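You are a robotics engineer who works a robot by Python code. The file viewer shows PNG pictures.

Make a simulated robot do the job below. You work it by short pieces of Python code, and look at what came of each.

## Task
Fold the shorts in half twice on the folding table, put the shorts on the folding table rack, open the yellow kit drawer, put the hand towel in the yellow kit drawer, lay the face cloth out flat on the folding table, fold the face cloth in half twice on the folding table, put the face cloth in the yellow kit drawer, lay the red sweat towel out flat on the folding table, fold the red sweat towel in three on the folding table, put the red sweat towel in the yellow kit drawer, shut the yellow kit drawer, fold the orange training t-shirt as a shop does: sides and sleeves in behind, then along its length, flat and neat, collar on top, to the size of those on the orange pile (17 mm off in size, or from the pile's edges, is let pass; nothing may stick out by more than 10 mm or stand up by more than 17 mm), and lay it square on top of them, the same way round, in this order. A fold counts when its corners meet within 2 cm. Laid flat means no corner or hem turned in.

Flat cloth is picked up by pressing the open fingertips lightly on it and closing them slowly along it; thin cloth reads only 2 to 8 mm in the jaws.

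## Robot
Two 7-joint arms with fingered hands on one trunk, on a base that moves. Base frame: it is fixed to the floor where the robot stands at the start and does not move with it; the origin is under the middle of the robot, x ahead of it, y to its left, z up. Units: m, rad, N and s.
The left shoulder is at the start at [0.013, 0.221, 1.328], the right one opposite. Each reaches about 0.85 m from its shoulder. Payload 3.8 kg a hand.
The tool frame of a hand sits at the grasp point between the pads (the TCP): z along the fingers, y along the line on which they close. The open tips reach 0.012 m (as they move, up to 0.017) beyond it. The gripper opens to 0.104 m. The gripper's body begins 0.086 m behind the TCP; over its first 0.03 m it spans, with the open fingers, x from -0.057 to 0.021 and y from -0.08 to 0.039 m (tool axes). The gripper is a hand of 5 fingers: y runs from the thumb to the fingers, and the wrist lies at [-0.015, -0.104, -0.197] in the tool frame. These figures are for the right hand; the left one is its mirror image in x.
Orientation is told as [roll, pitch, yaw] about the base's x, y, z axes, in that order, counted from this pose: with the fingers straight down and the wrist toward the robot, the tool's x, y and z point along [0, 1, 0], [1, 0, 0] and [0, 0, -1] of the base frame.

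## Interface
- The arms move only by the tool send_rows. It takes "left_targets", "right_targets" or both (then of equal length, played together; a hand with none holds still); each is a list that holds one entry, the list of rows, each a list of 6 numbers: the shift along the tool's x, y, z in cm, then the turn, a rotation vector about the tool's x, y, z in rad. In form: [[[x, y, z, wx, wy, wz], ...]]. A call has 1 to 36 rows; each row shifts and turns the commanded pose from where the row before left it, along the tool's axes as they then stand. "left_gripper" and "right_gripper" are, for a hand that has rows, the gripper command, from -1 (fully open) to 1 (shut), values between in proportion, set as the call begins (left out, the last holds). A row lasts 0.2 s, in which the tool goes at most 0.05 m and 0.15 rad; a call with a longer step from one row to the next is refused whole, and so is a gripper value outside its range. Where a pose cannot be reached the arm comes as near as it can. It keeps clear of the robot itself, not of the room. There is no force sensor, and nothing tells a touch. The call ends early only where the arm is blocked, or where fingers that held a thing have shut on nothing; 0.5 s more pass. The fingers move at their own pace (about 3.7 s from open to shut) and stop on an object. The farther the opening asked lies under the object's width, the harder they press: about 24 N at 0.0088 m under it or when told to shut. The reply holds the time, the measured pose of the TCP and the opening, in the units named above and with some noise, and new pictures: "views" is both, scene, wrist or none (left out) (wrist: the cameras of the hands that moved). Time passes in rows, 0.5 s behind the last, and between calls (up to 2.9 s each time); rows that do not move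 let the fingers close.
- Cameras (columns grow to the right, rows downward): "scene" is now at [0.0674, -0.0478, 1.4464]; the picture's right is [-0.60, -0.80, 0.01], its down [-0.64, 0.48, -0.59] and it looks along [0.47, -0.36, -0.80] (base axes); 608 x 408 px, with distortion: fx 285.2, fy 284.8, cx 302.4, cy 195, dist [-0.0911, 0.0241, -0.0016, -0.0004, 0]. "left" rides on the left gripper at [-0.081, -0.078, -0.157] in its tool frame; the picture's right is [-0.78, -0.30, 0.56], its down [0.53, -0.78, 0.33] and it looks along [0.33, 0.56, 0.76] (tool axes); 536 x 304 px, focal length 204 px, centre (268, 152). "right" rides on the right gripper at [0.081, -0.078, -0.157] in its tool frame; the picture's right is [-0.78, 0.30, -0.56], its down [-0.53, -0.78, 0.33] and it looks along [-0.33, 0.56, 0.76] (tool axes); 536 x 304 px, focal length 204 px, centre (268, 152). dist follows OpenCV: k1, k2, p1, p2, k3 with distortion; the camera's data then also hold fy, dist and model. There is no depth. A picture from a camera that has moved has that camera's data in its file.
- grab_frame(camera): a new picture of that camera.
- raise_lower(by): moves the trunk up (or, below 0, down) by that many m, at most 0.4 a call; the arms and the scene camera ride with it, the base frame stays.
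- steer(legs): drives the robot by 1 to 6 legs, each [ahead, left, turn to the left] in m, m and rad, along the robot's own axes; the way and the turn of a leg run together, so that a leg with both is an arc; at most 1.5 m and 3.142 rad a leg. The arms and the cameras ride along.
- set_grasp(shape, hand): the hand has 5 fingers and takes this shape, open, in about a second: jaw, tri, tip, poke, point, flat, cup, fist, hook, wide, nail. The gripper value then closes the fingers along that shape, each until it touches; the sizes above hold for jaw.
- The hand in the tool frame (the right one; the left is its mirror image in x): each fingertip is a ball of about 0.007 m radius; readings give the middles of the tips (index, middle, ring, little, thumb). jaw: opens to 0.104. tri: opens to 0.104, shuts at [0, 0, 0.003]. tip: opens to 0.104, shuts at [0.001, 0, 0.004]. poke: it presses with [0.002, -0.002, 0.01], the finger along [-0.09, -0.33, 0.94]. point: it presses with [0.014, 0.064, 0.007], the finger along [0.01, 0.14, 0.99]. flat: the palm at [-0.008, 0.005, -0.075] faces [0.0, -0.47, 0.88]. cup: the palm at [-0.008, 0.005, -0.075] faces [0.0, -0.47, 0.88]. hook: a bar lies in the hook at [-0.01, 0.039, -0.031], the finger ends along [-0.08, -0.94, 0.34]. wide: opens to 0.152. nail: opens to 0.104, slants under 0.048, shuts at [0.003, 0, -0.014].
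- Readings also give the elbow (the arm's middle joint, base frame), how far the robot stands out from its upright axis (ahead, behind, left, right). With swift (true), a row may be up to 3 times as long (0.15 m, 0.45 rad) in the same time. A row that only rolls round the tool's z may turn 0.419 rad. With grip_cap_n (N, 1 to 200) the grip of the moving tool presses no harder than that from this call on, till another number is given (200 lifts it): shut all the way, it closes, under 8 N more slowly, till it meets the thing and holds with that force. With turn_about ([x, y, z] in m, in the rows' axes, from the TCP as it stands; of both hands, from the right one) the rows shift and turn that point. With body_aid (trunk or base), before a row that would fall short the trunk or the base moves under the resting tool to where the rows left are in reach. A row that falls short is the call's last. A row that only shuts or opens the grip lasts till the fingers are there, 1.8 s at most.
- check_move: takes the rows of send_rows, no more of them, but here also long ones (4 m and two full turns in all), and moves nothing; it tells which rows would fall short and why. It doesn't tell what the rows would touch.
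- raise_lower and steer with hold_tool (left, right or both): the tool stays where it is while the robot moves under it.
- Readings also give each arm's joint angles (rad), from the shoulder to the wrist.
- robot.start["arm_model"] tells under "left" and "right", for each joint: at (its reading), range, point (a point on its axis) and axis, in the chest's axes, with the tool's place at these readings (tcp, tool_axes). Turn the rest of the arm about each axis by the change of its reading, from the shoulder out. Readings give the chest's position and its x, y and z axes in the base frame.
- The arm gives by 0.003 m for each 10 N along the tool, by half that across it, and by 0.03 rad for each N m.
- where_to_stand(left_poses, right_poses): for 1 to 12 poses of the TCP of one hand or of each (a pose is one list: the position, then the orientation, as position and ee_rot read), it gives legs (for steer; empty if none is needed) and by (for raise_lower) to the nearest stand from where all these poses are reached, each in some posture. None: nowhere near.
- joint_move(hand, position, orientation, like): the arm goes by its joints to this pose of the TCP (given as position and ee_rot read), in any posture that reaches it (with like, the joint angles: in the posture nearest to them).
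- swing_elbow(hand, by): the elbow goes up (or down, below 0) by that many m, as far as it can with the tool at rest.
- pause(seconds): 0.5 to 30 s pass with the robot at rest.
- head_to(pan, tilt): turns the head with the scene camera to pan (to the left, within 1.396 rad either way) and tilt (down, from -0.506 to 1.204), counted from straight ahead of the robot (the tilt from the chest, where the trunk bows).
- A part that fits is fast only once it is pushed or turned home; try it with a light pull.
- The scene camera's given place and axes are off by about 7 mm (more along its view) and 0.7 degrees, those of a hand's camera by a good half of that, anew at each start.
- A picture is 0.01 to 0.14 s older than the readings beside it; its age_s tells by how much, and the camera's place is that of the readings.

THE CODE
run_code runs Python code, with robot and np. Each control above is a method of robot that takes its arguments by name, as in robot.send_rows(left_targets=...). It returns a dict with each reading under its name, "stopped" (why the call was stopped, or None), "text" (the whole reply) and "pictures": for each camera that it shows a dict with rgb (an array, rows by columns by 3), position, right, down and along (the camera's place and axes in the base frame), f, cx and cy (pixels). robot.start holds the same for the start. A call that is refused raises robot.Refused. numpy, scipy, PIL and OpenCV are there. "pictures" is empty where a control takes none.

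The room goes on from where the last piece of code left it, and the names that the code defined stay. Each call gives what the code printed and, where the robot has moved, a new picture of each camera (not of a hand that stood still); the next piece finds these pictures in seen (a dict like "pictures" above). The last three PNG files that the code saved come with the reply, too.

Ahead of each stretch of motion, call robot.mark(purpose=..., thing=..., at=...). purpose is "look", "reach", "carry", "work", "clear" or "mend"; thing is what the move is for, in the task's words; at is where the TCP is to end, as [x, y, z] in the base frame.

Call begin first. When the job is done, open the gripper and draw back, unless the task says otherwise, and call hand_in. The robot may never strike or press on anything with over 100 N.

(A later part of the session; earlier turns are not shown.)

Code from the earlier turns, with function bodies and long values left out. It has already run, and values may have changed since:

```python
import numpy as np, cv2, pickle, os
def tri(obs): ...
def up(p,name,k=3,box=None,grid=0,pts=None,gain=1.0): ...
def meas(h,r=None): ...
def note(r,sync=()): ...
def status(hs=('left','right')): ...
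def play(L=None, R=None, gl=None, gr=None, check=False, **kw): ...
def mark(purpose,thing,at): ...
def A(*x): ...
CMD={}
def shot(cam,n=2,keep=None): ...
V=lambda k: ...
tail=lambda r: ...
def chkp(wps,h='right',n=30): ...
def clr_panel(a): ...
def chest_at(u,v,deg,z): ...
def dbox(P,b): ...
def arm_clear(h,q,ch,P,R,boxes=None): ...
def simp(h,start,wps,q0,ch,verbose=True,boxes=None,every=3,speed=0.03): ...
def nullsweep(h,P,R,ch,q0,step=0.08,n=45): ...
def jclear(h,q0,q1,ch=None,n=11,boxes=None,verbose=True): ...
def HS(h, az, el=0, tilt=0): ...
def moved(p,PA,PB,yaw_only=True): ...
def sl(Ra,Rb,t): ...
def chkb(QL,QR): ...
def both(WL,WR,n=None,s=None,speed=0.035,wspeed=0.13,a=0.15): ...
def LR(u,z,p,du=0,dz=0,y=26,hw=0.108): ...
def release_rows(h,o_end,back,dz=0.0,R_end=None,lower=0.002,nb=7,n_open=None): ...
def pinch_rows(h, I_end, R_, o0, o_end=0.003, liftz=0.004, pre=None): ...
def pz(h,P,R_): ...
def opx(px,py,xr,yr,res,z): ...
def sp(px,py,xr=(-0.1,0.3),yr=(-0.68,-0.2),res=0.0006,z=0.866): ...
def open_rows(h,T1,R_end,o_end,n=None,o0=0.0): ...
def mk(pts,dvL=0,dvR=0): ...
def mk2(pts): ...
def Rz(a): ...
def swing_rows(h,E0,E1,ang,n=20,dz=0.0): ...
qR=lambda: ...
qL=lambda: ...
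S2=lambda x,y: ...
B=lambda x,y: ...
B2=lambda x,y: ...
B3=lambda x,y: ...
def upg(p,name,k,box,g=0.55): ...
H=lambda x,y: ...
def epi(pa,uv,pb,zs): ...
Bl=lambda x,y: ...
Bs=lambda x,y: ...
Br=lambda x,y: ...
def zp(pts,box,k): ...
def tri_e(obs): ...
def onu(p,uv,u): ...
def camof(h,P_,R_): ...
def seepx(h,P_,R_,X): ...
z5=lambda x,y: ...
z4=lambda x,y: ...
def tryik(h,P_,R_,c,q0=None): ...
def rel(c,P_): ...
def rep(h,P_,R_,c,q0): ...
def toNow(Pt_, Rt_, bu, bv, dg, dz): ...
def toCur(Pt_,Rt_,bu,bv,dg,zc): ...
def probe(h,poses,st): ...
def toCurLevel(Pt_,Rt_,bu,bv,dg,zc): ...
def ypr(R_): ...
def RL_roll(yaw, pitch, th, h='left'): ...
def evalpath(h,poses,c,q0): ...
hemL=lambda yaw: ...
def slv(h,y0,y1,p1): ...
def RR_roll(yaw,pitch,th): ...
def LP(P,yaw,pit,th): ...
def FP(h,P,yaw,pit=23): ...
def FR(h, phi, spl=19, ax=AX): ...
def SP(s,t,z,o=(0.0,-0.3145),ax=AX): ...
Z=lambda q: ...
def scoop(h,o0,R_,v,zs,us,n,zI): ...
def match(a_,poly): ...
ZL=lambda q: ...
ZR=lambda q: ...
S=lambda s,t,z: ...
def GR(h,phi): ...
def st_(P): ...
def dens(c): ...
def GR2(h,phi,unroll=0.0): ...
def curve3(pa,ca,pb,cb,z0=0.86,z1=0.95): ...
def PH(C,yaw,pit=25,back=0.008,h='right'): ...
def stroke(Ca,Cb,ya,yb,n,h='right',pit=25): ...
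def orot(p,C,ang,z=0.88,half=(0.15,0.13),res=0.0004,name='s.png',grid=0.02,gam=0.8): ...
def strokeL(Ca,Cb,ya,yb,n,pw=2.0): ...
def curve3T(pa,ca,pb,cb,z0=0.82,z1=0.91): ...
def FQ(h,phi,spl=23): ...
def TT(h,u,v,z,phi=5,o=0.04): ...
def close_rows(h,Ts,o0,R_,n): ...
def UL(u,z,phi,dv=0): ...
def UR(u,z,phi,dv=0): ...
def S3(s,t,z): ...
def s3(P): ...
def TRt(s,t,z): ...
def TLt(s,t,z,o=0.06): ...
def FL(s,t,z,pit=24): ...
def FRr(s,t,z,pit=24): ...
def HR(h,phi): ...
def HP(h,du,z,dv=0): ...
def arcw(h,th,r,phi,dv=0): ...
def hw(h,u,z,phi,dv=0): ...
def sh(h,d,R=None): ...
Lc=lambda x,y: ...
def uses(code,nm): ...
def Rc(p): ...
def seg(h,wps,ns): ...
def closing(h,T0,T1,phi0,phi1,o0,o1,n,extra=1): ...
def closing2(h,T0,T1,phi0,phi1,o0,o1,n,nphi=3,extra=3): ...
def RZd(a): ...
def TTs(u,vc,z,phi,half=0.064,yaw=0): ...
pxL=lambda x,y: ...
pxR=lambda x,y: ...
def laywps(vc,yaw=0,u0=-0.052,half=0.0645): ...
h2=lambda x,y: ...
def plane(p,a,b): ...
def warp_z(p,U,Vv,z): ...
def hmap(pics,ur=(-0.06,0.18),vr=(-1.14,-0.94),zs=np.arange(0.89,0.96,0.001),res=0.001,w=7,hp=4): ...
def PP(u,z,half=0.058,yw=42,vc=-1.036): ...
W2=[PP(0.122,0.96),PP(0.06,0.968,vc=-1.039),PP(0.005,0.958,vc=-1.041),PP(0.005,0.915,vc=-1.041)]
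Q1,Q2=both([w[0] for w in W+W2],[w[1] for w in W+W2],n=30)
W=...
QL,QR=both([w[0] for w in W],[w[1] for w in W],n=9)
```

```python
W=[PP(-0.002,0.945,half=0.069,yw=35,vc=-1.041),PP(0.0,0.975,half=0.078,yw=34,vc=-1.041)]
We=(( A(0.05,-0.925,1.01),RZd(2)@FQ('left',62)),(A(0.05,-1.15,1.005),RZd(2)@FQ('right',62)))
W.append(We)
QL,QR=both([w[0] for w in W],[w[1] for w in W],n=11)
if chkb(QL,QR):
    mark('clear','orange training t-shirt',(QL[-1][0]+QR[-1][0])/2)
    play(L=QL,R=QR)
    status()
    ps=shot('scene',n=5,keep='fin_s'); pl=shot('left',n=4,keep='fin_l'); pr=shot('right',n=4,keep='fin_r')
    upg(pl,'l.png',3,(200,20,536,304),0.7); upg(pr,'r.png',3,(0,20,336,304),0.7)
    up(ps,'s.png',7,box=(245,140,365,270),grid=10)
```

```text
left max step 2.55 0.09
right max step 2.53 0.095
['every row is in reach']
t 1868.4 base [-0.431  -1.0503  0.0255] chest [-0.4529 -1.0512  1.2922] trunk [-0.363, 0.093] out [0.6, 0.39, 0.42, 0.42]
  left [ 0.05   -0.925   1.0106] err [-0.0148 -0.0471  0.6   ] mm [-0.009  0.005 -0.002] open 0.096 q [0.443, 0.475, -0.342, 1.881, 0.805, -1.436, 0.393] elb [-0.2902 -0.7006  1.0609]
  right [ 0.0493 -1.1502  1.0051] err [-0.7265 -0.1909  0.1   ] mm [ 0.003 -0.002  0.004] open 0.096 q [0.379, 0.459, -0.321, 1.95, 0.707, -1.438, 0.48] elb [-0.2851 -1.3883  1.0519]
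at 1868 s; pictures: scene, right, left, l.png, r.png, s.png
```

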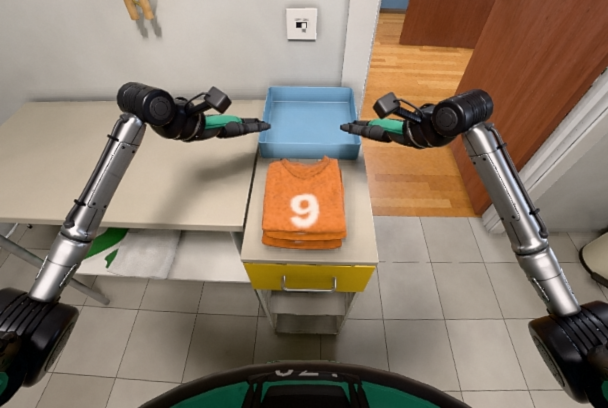

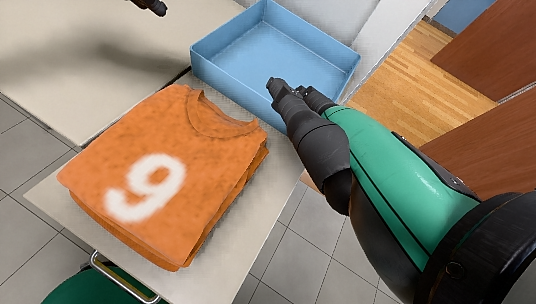

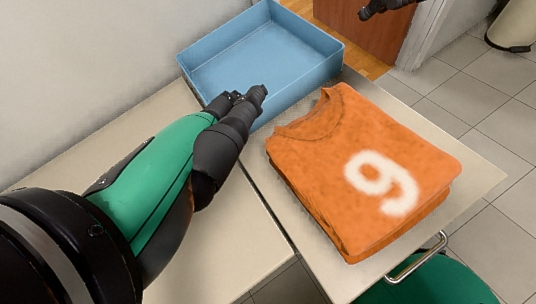

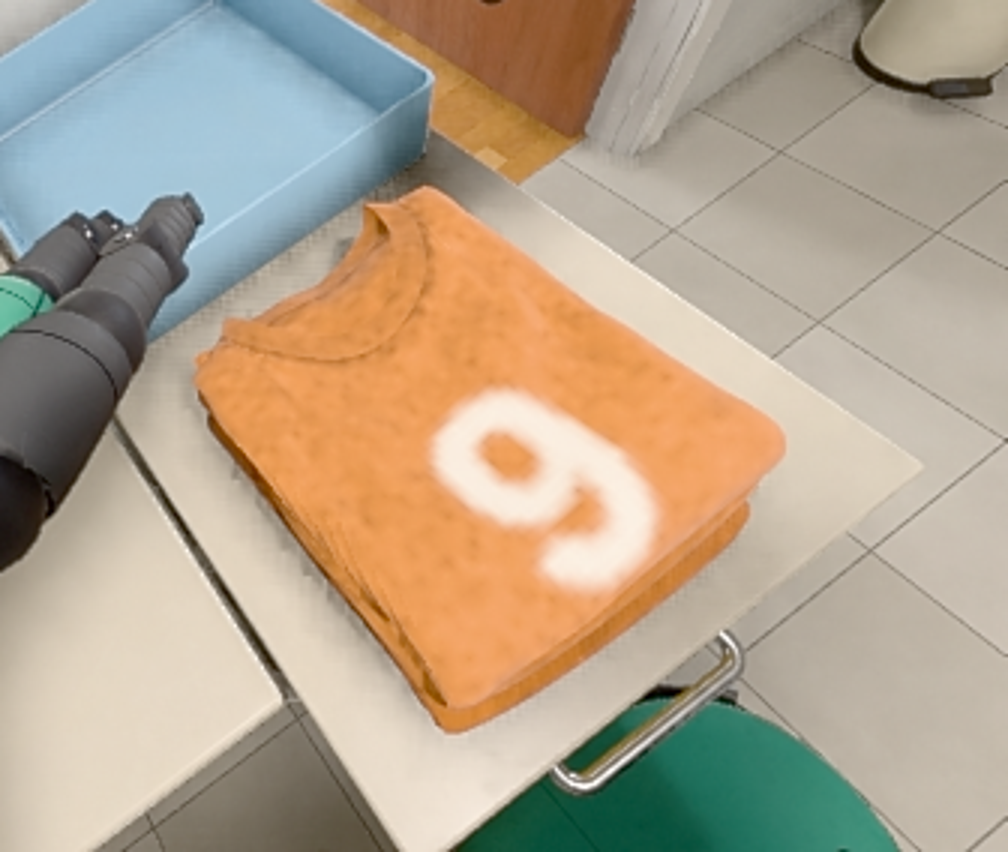

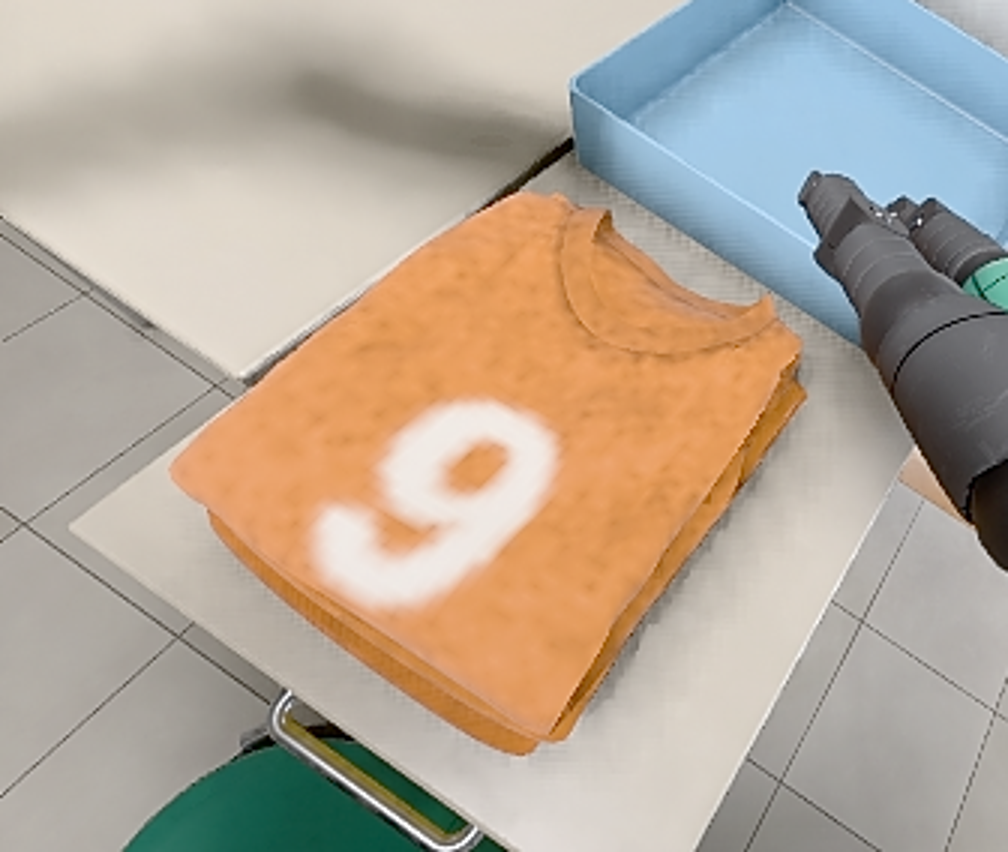

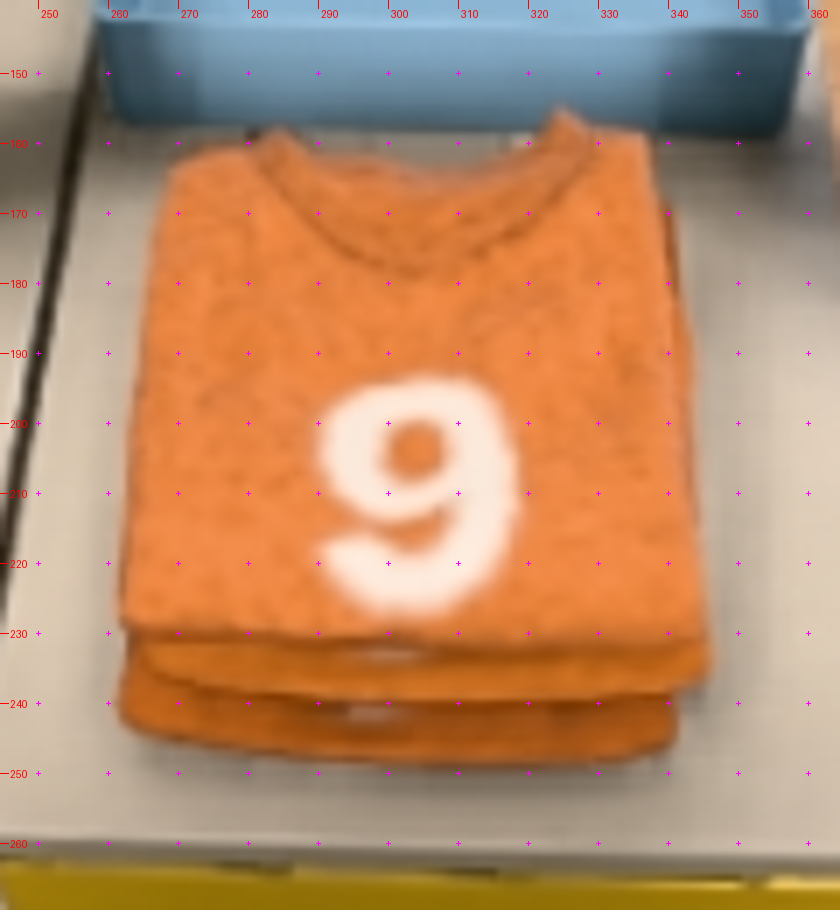

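```python
pl=V('fin_l'); pr=V('fin_r'); ps=V('fin_s')
U_,V_,Z_,C_=hmap([pl,pr],zs=np.arange(0.895,0.95,0.001))
print('      '+' '.join('%6.3f'%v for v in V_[0,10::15]))
for i in range(10,U_.shape[0],12):
    print('%6.3f'%U_[i,0],' '.join(('%6.0f'%(Z_[i,j]*1000) if C_[i,j]>0.45 else '     .') for j in range(10,U_.shape[1],15)))
for nm,obs in (('tipL',[(ps,(284,157.8)),(pl,pxL(226,321)),(pr,pxR(609,209))]),('tipR',[(ps,(324.5,154.5)),(pl,pxL(365,204)),(pr,pxR(769,294))]),('shR',[(ps,(337,158.3)),(pl,pxL(427,186)),(pr,pxR(801,345))]),('shL',[(ps,(268.5,163)),(pl,pxL(195,385)),(pr,pxR(520,192))]),('nearL',[(ps,(262,229)),(pl,pxL(455,706)),(pr,pxR(170,472))]),('nearR',[(ps,(344.7,230.5)),(pl,pxL(785,440)),(pr,pxR(545,735))]),('9',[(ps,(304,204)),(pl,pxL(509,456)),(pr,pxR(479,465))])):
    P,e=tri(obs); print(nm,np.round(P,4),np.round(e,1).tolist())
orot(ps,A(0.06,-1.038,0),0,z=0.921,half=(0.135,0.12),name='s.png')
orot(pl,A(0.06,-1.038,0),0,z=0.921,half=(0.135,0.12),name='l.png')
orot(pr,A(0.06,-1.038,0),0,z=0.921,half=(0.135,0.12),name='r.png')
```

```text
-0.950 -0.965 -0.980 -0.995 -1.010 -1.025 -1.040 -1.055 -1.070 -1.085 -1.100 -1.115 -1.130
 0.170      .      .    929    934    917    917    917    918    918    947    936      .      .
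 0.158      .      .      .    947    947    947    948    948    946    922      .      .      .
 0.146      .      .      .      .    914    913    912      .    924    924      .    925    925
 0.134    921    921    923    923    918    916    918    919      .    928    927    925      .
 0.122    921    921    924    924    922    919    922    925    929    929    928    923      .
 0.110      .      .    926    923    920    919    921    926    928    929    928      .      .
 0.098    918      .    926    922    919    919    920    925    926    927    926      .    943
 0.086      .      .    926    923    920    919    920    923    924    926    926      .    898
 0.074    919      .    926    924    921    919    920    922    925    926    925      .    944
 0.062    918      .    926    924    921    919    920    923    925    926    924      .    943
 0.050    918      .    926    924    921    919    920    923    924    924    924      .    942
 0.038    918      .    928    925    922    920    920    922    923    923    924      .    943
 0.026    919    919    929    927    925    920    920    921    923    923    926      .    944
 0.014    919    928    930    929    927    920    921    923    924    925    929      .    944
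 0.002    918    928    931    931    928    926    927    927    927    927    930      .    907
-0.010    918    928    930    931    928    927    928    929    928    928    929    949    907
-0.022    927    927    928    928    928    927    928    928    928    928    928    949    949
-0.034    926    925    895    905    925    924    924    925    926    901    895      .    949
-0.046      .      .    895    903    897    920    922    924    919    895    895      .      .
-0.058      .      .    895    895    895    895    895    895    917    895      .      .      .
tipL [ 0.1678 -0.9856  0.9117] [[0.2, 0.8], [-0.6, -1.3], [-0.6, -0.1]]
tipR [ 0.1721 -1.0853  0.9218] [[-0.1, 0.7], [-0.1, -1.1], [-0.1, -0.2]]
shR [ 0.1564 -1.1149  0.9243] [[-0.3, 1.0], [0.3, -0.9], [0.4, -0.9]]
shL [ 0.1424 -0.9502  0.9179] [[0.3, 0.9], [-0.8, -1.4], [-0.9, -0.3]]
nearL [-0.0392 -0.9552  0.9153] [[0.3, -0.1], [-0.3, 0.2], [-0.2, 0.1]]
nearR [-0.0372 -1.1247  0.916 ] [[0.5, -0.5], [0.5, 1.7], [0.5, -0.7]]
9 [ 0.0221 -1.0392  0.9209] [[0.1, 0.2], [-0.6, -0.8], [-0.8, 0.5]]
at 1868 s; pictures: s.png, l.png, r.png
```

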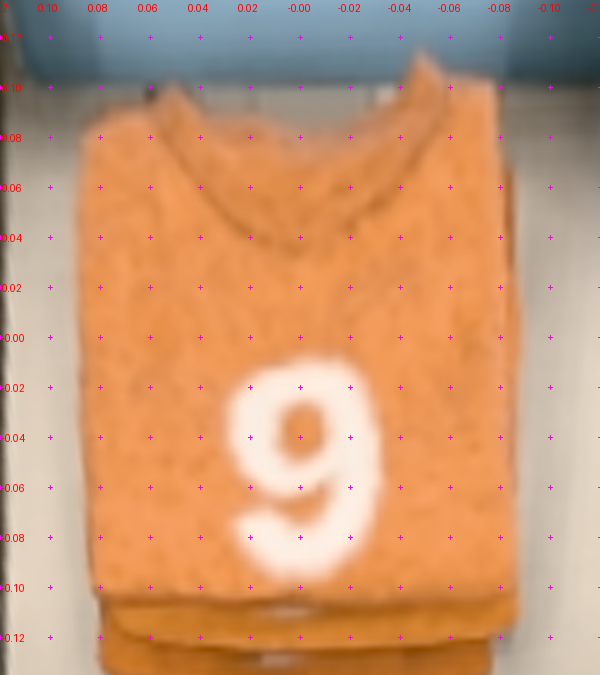

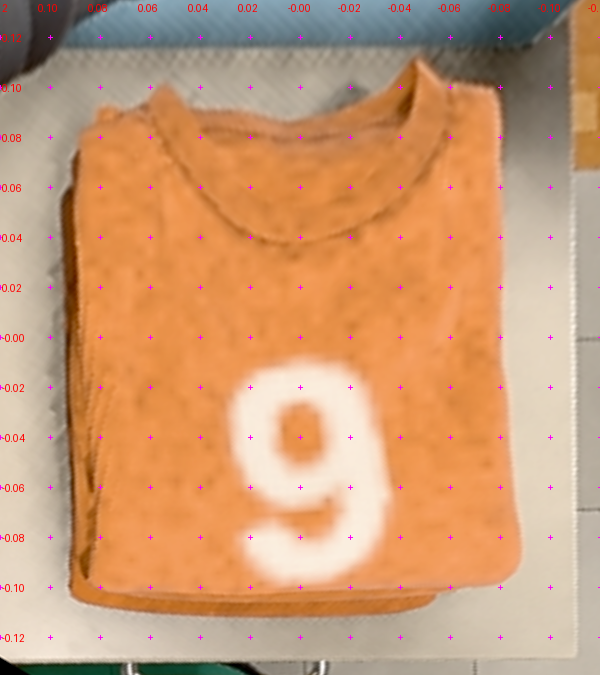

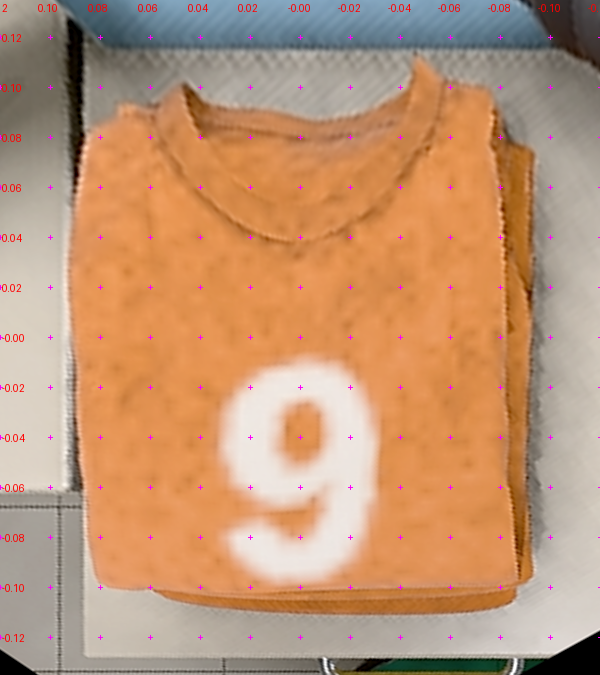

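```python
WL=[(A(-0.10,-0.89,1.0),RZd(2)@FQ('left',40))]; WR=[(A(-0.10,-1.19,0.995),RZd(2)@FQ('right',40))]
QL,QR=both(WL,WR,n=9)
ok=chkb(QL,QR)
if ok:
    mark('clear','orange training t-shirt',(QL[-1][0]+QR[-1][0])/2)
    play(L=QL,R=QR,gl=-1,gr=-1)
    status()
    ps=shot('scene',n=4,keep='end_s')
    up(ps,'s.png',2)
```

```text
left max step 2.02 0.05
right max step 2.03 0.05
['left hand would fall short: row 8, 9 (row 8: joint 4 at its end (1 is at the shoulder); short by 0.006 m and 0.017 rad; the last pose is in reach with the trunk moved by 0.05 m; with body_aid the robot looks for a place from which the rows are in reach)', 'right hand would fall short: row 8, 9 (row 8: joint 4 at its end (1 is at the shoulder); short by 0.021 m and 0.052 rad; the last pose is in reach with the trunk moved by 0.05 m; with body_aid the robot looks for a place from which the rows are in reach)']
at 1868 s; pictures: scene
```

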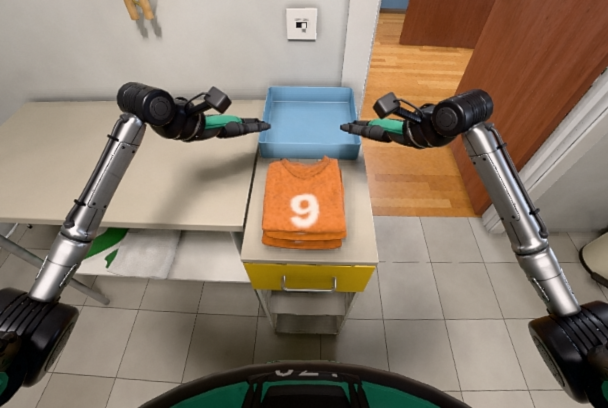

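```python
WL=[(A(-0.075,-0.885,0.975),RZd(2)@FQ('left',50))]; WR=[(A(-0.07,-1.195,0.97),RZd(2)@FQ('right',50))]
QL,QR=both(WL,WR,n=8)
ok=chkb(QL,QR)
if ok:
    mark('clear','orange training t-shirt',(QL[-1][0]+QR[-1][0])/2)
    play(L=QL,R=QR,gl=-1,gr=-1)
    status()
    ps=shot('scene',n=4,keep='end_s')
    up(ps,'s.png',2)
```

```text
left max step 2.0 0.031
right max step 1.95 0.031
['every row is in reach']
t 1870.5 base [-0.431  -1.0503  0.0255] chest [-0.4523 -1.0516  1.2928] trunk [-0.363, 0.093] out [0.48, 0.39, 0.48, 0.47]
  left [-0.0752 -0.8848  0.9757] err [-0.2049  0.1778  0.7   ] mm [-0.003 -0.001  0.002] open 0.096 q [-0.305, 0.663, -0.023, 2.391, 0.735, -1.072, 0.314] elb [-0.4714 -0.6513  1.0641]
  right [-0.07   -1.1956  0.9701] err [ 0.0368 -0.6181  0.1   ] mm [-0.001 -0.002  0.001] open 0.096 q [-0.353, 0.635, -0.038, 2.424, 0.602, -1.063, 0.415] elb [-0.4611 -1.4454  1.0619]
at 1870 s; pictures: scene, right, left, s.png
```

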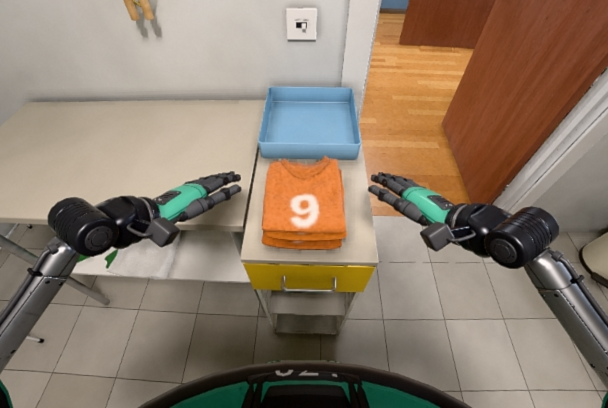

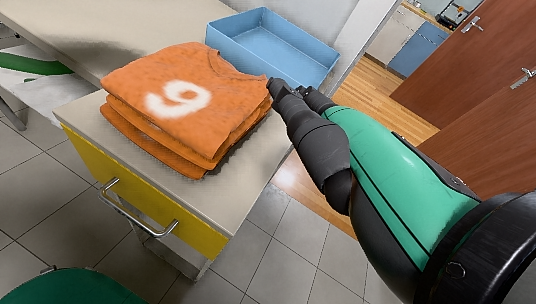

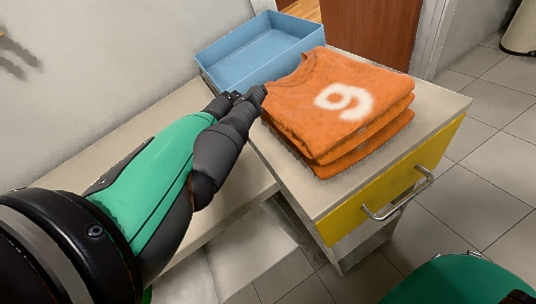

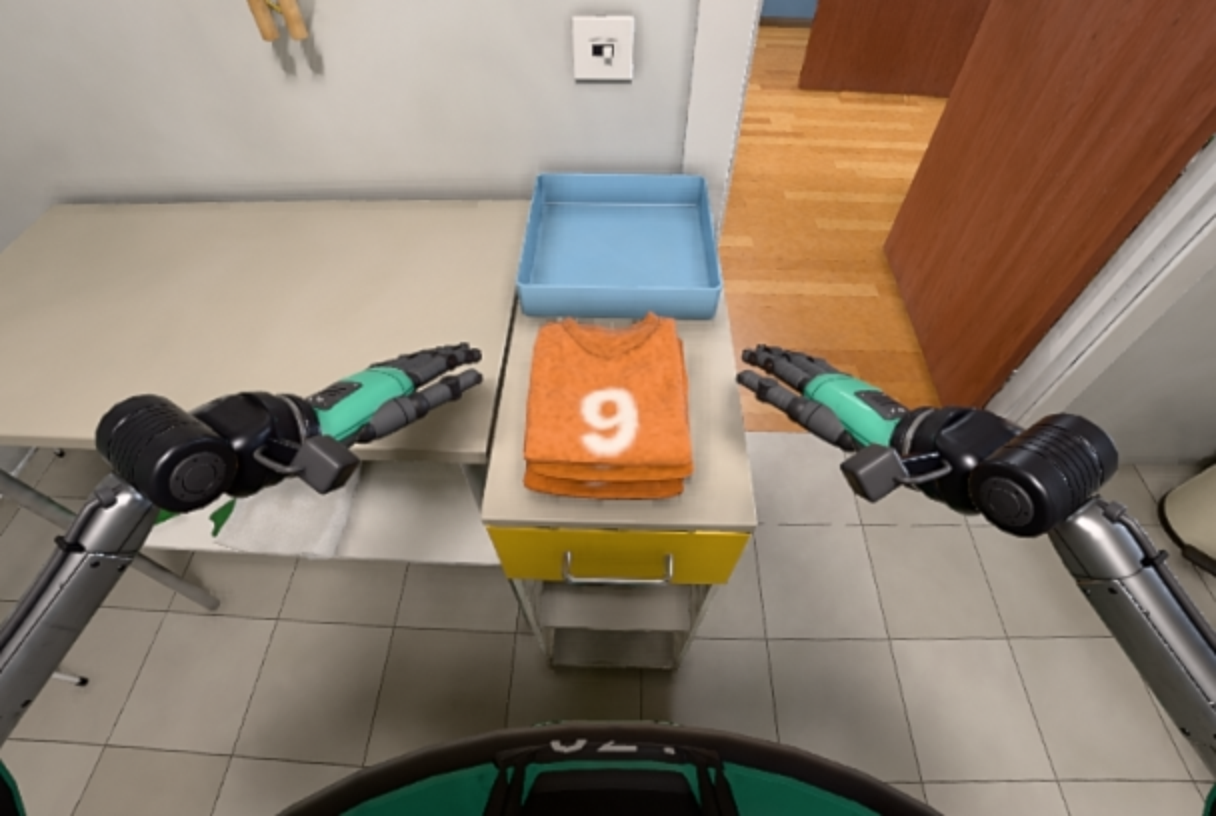

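Request:
hand_in()

```text
Handed in.
```

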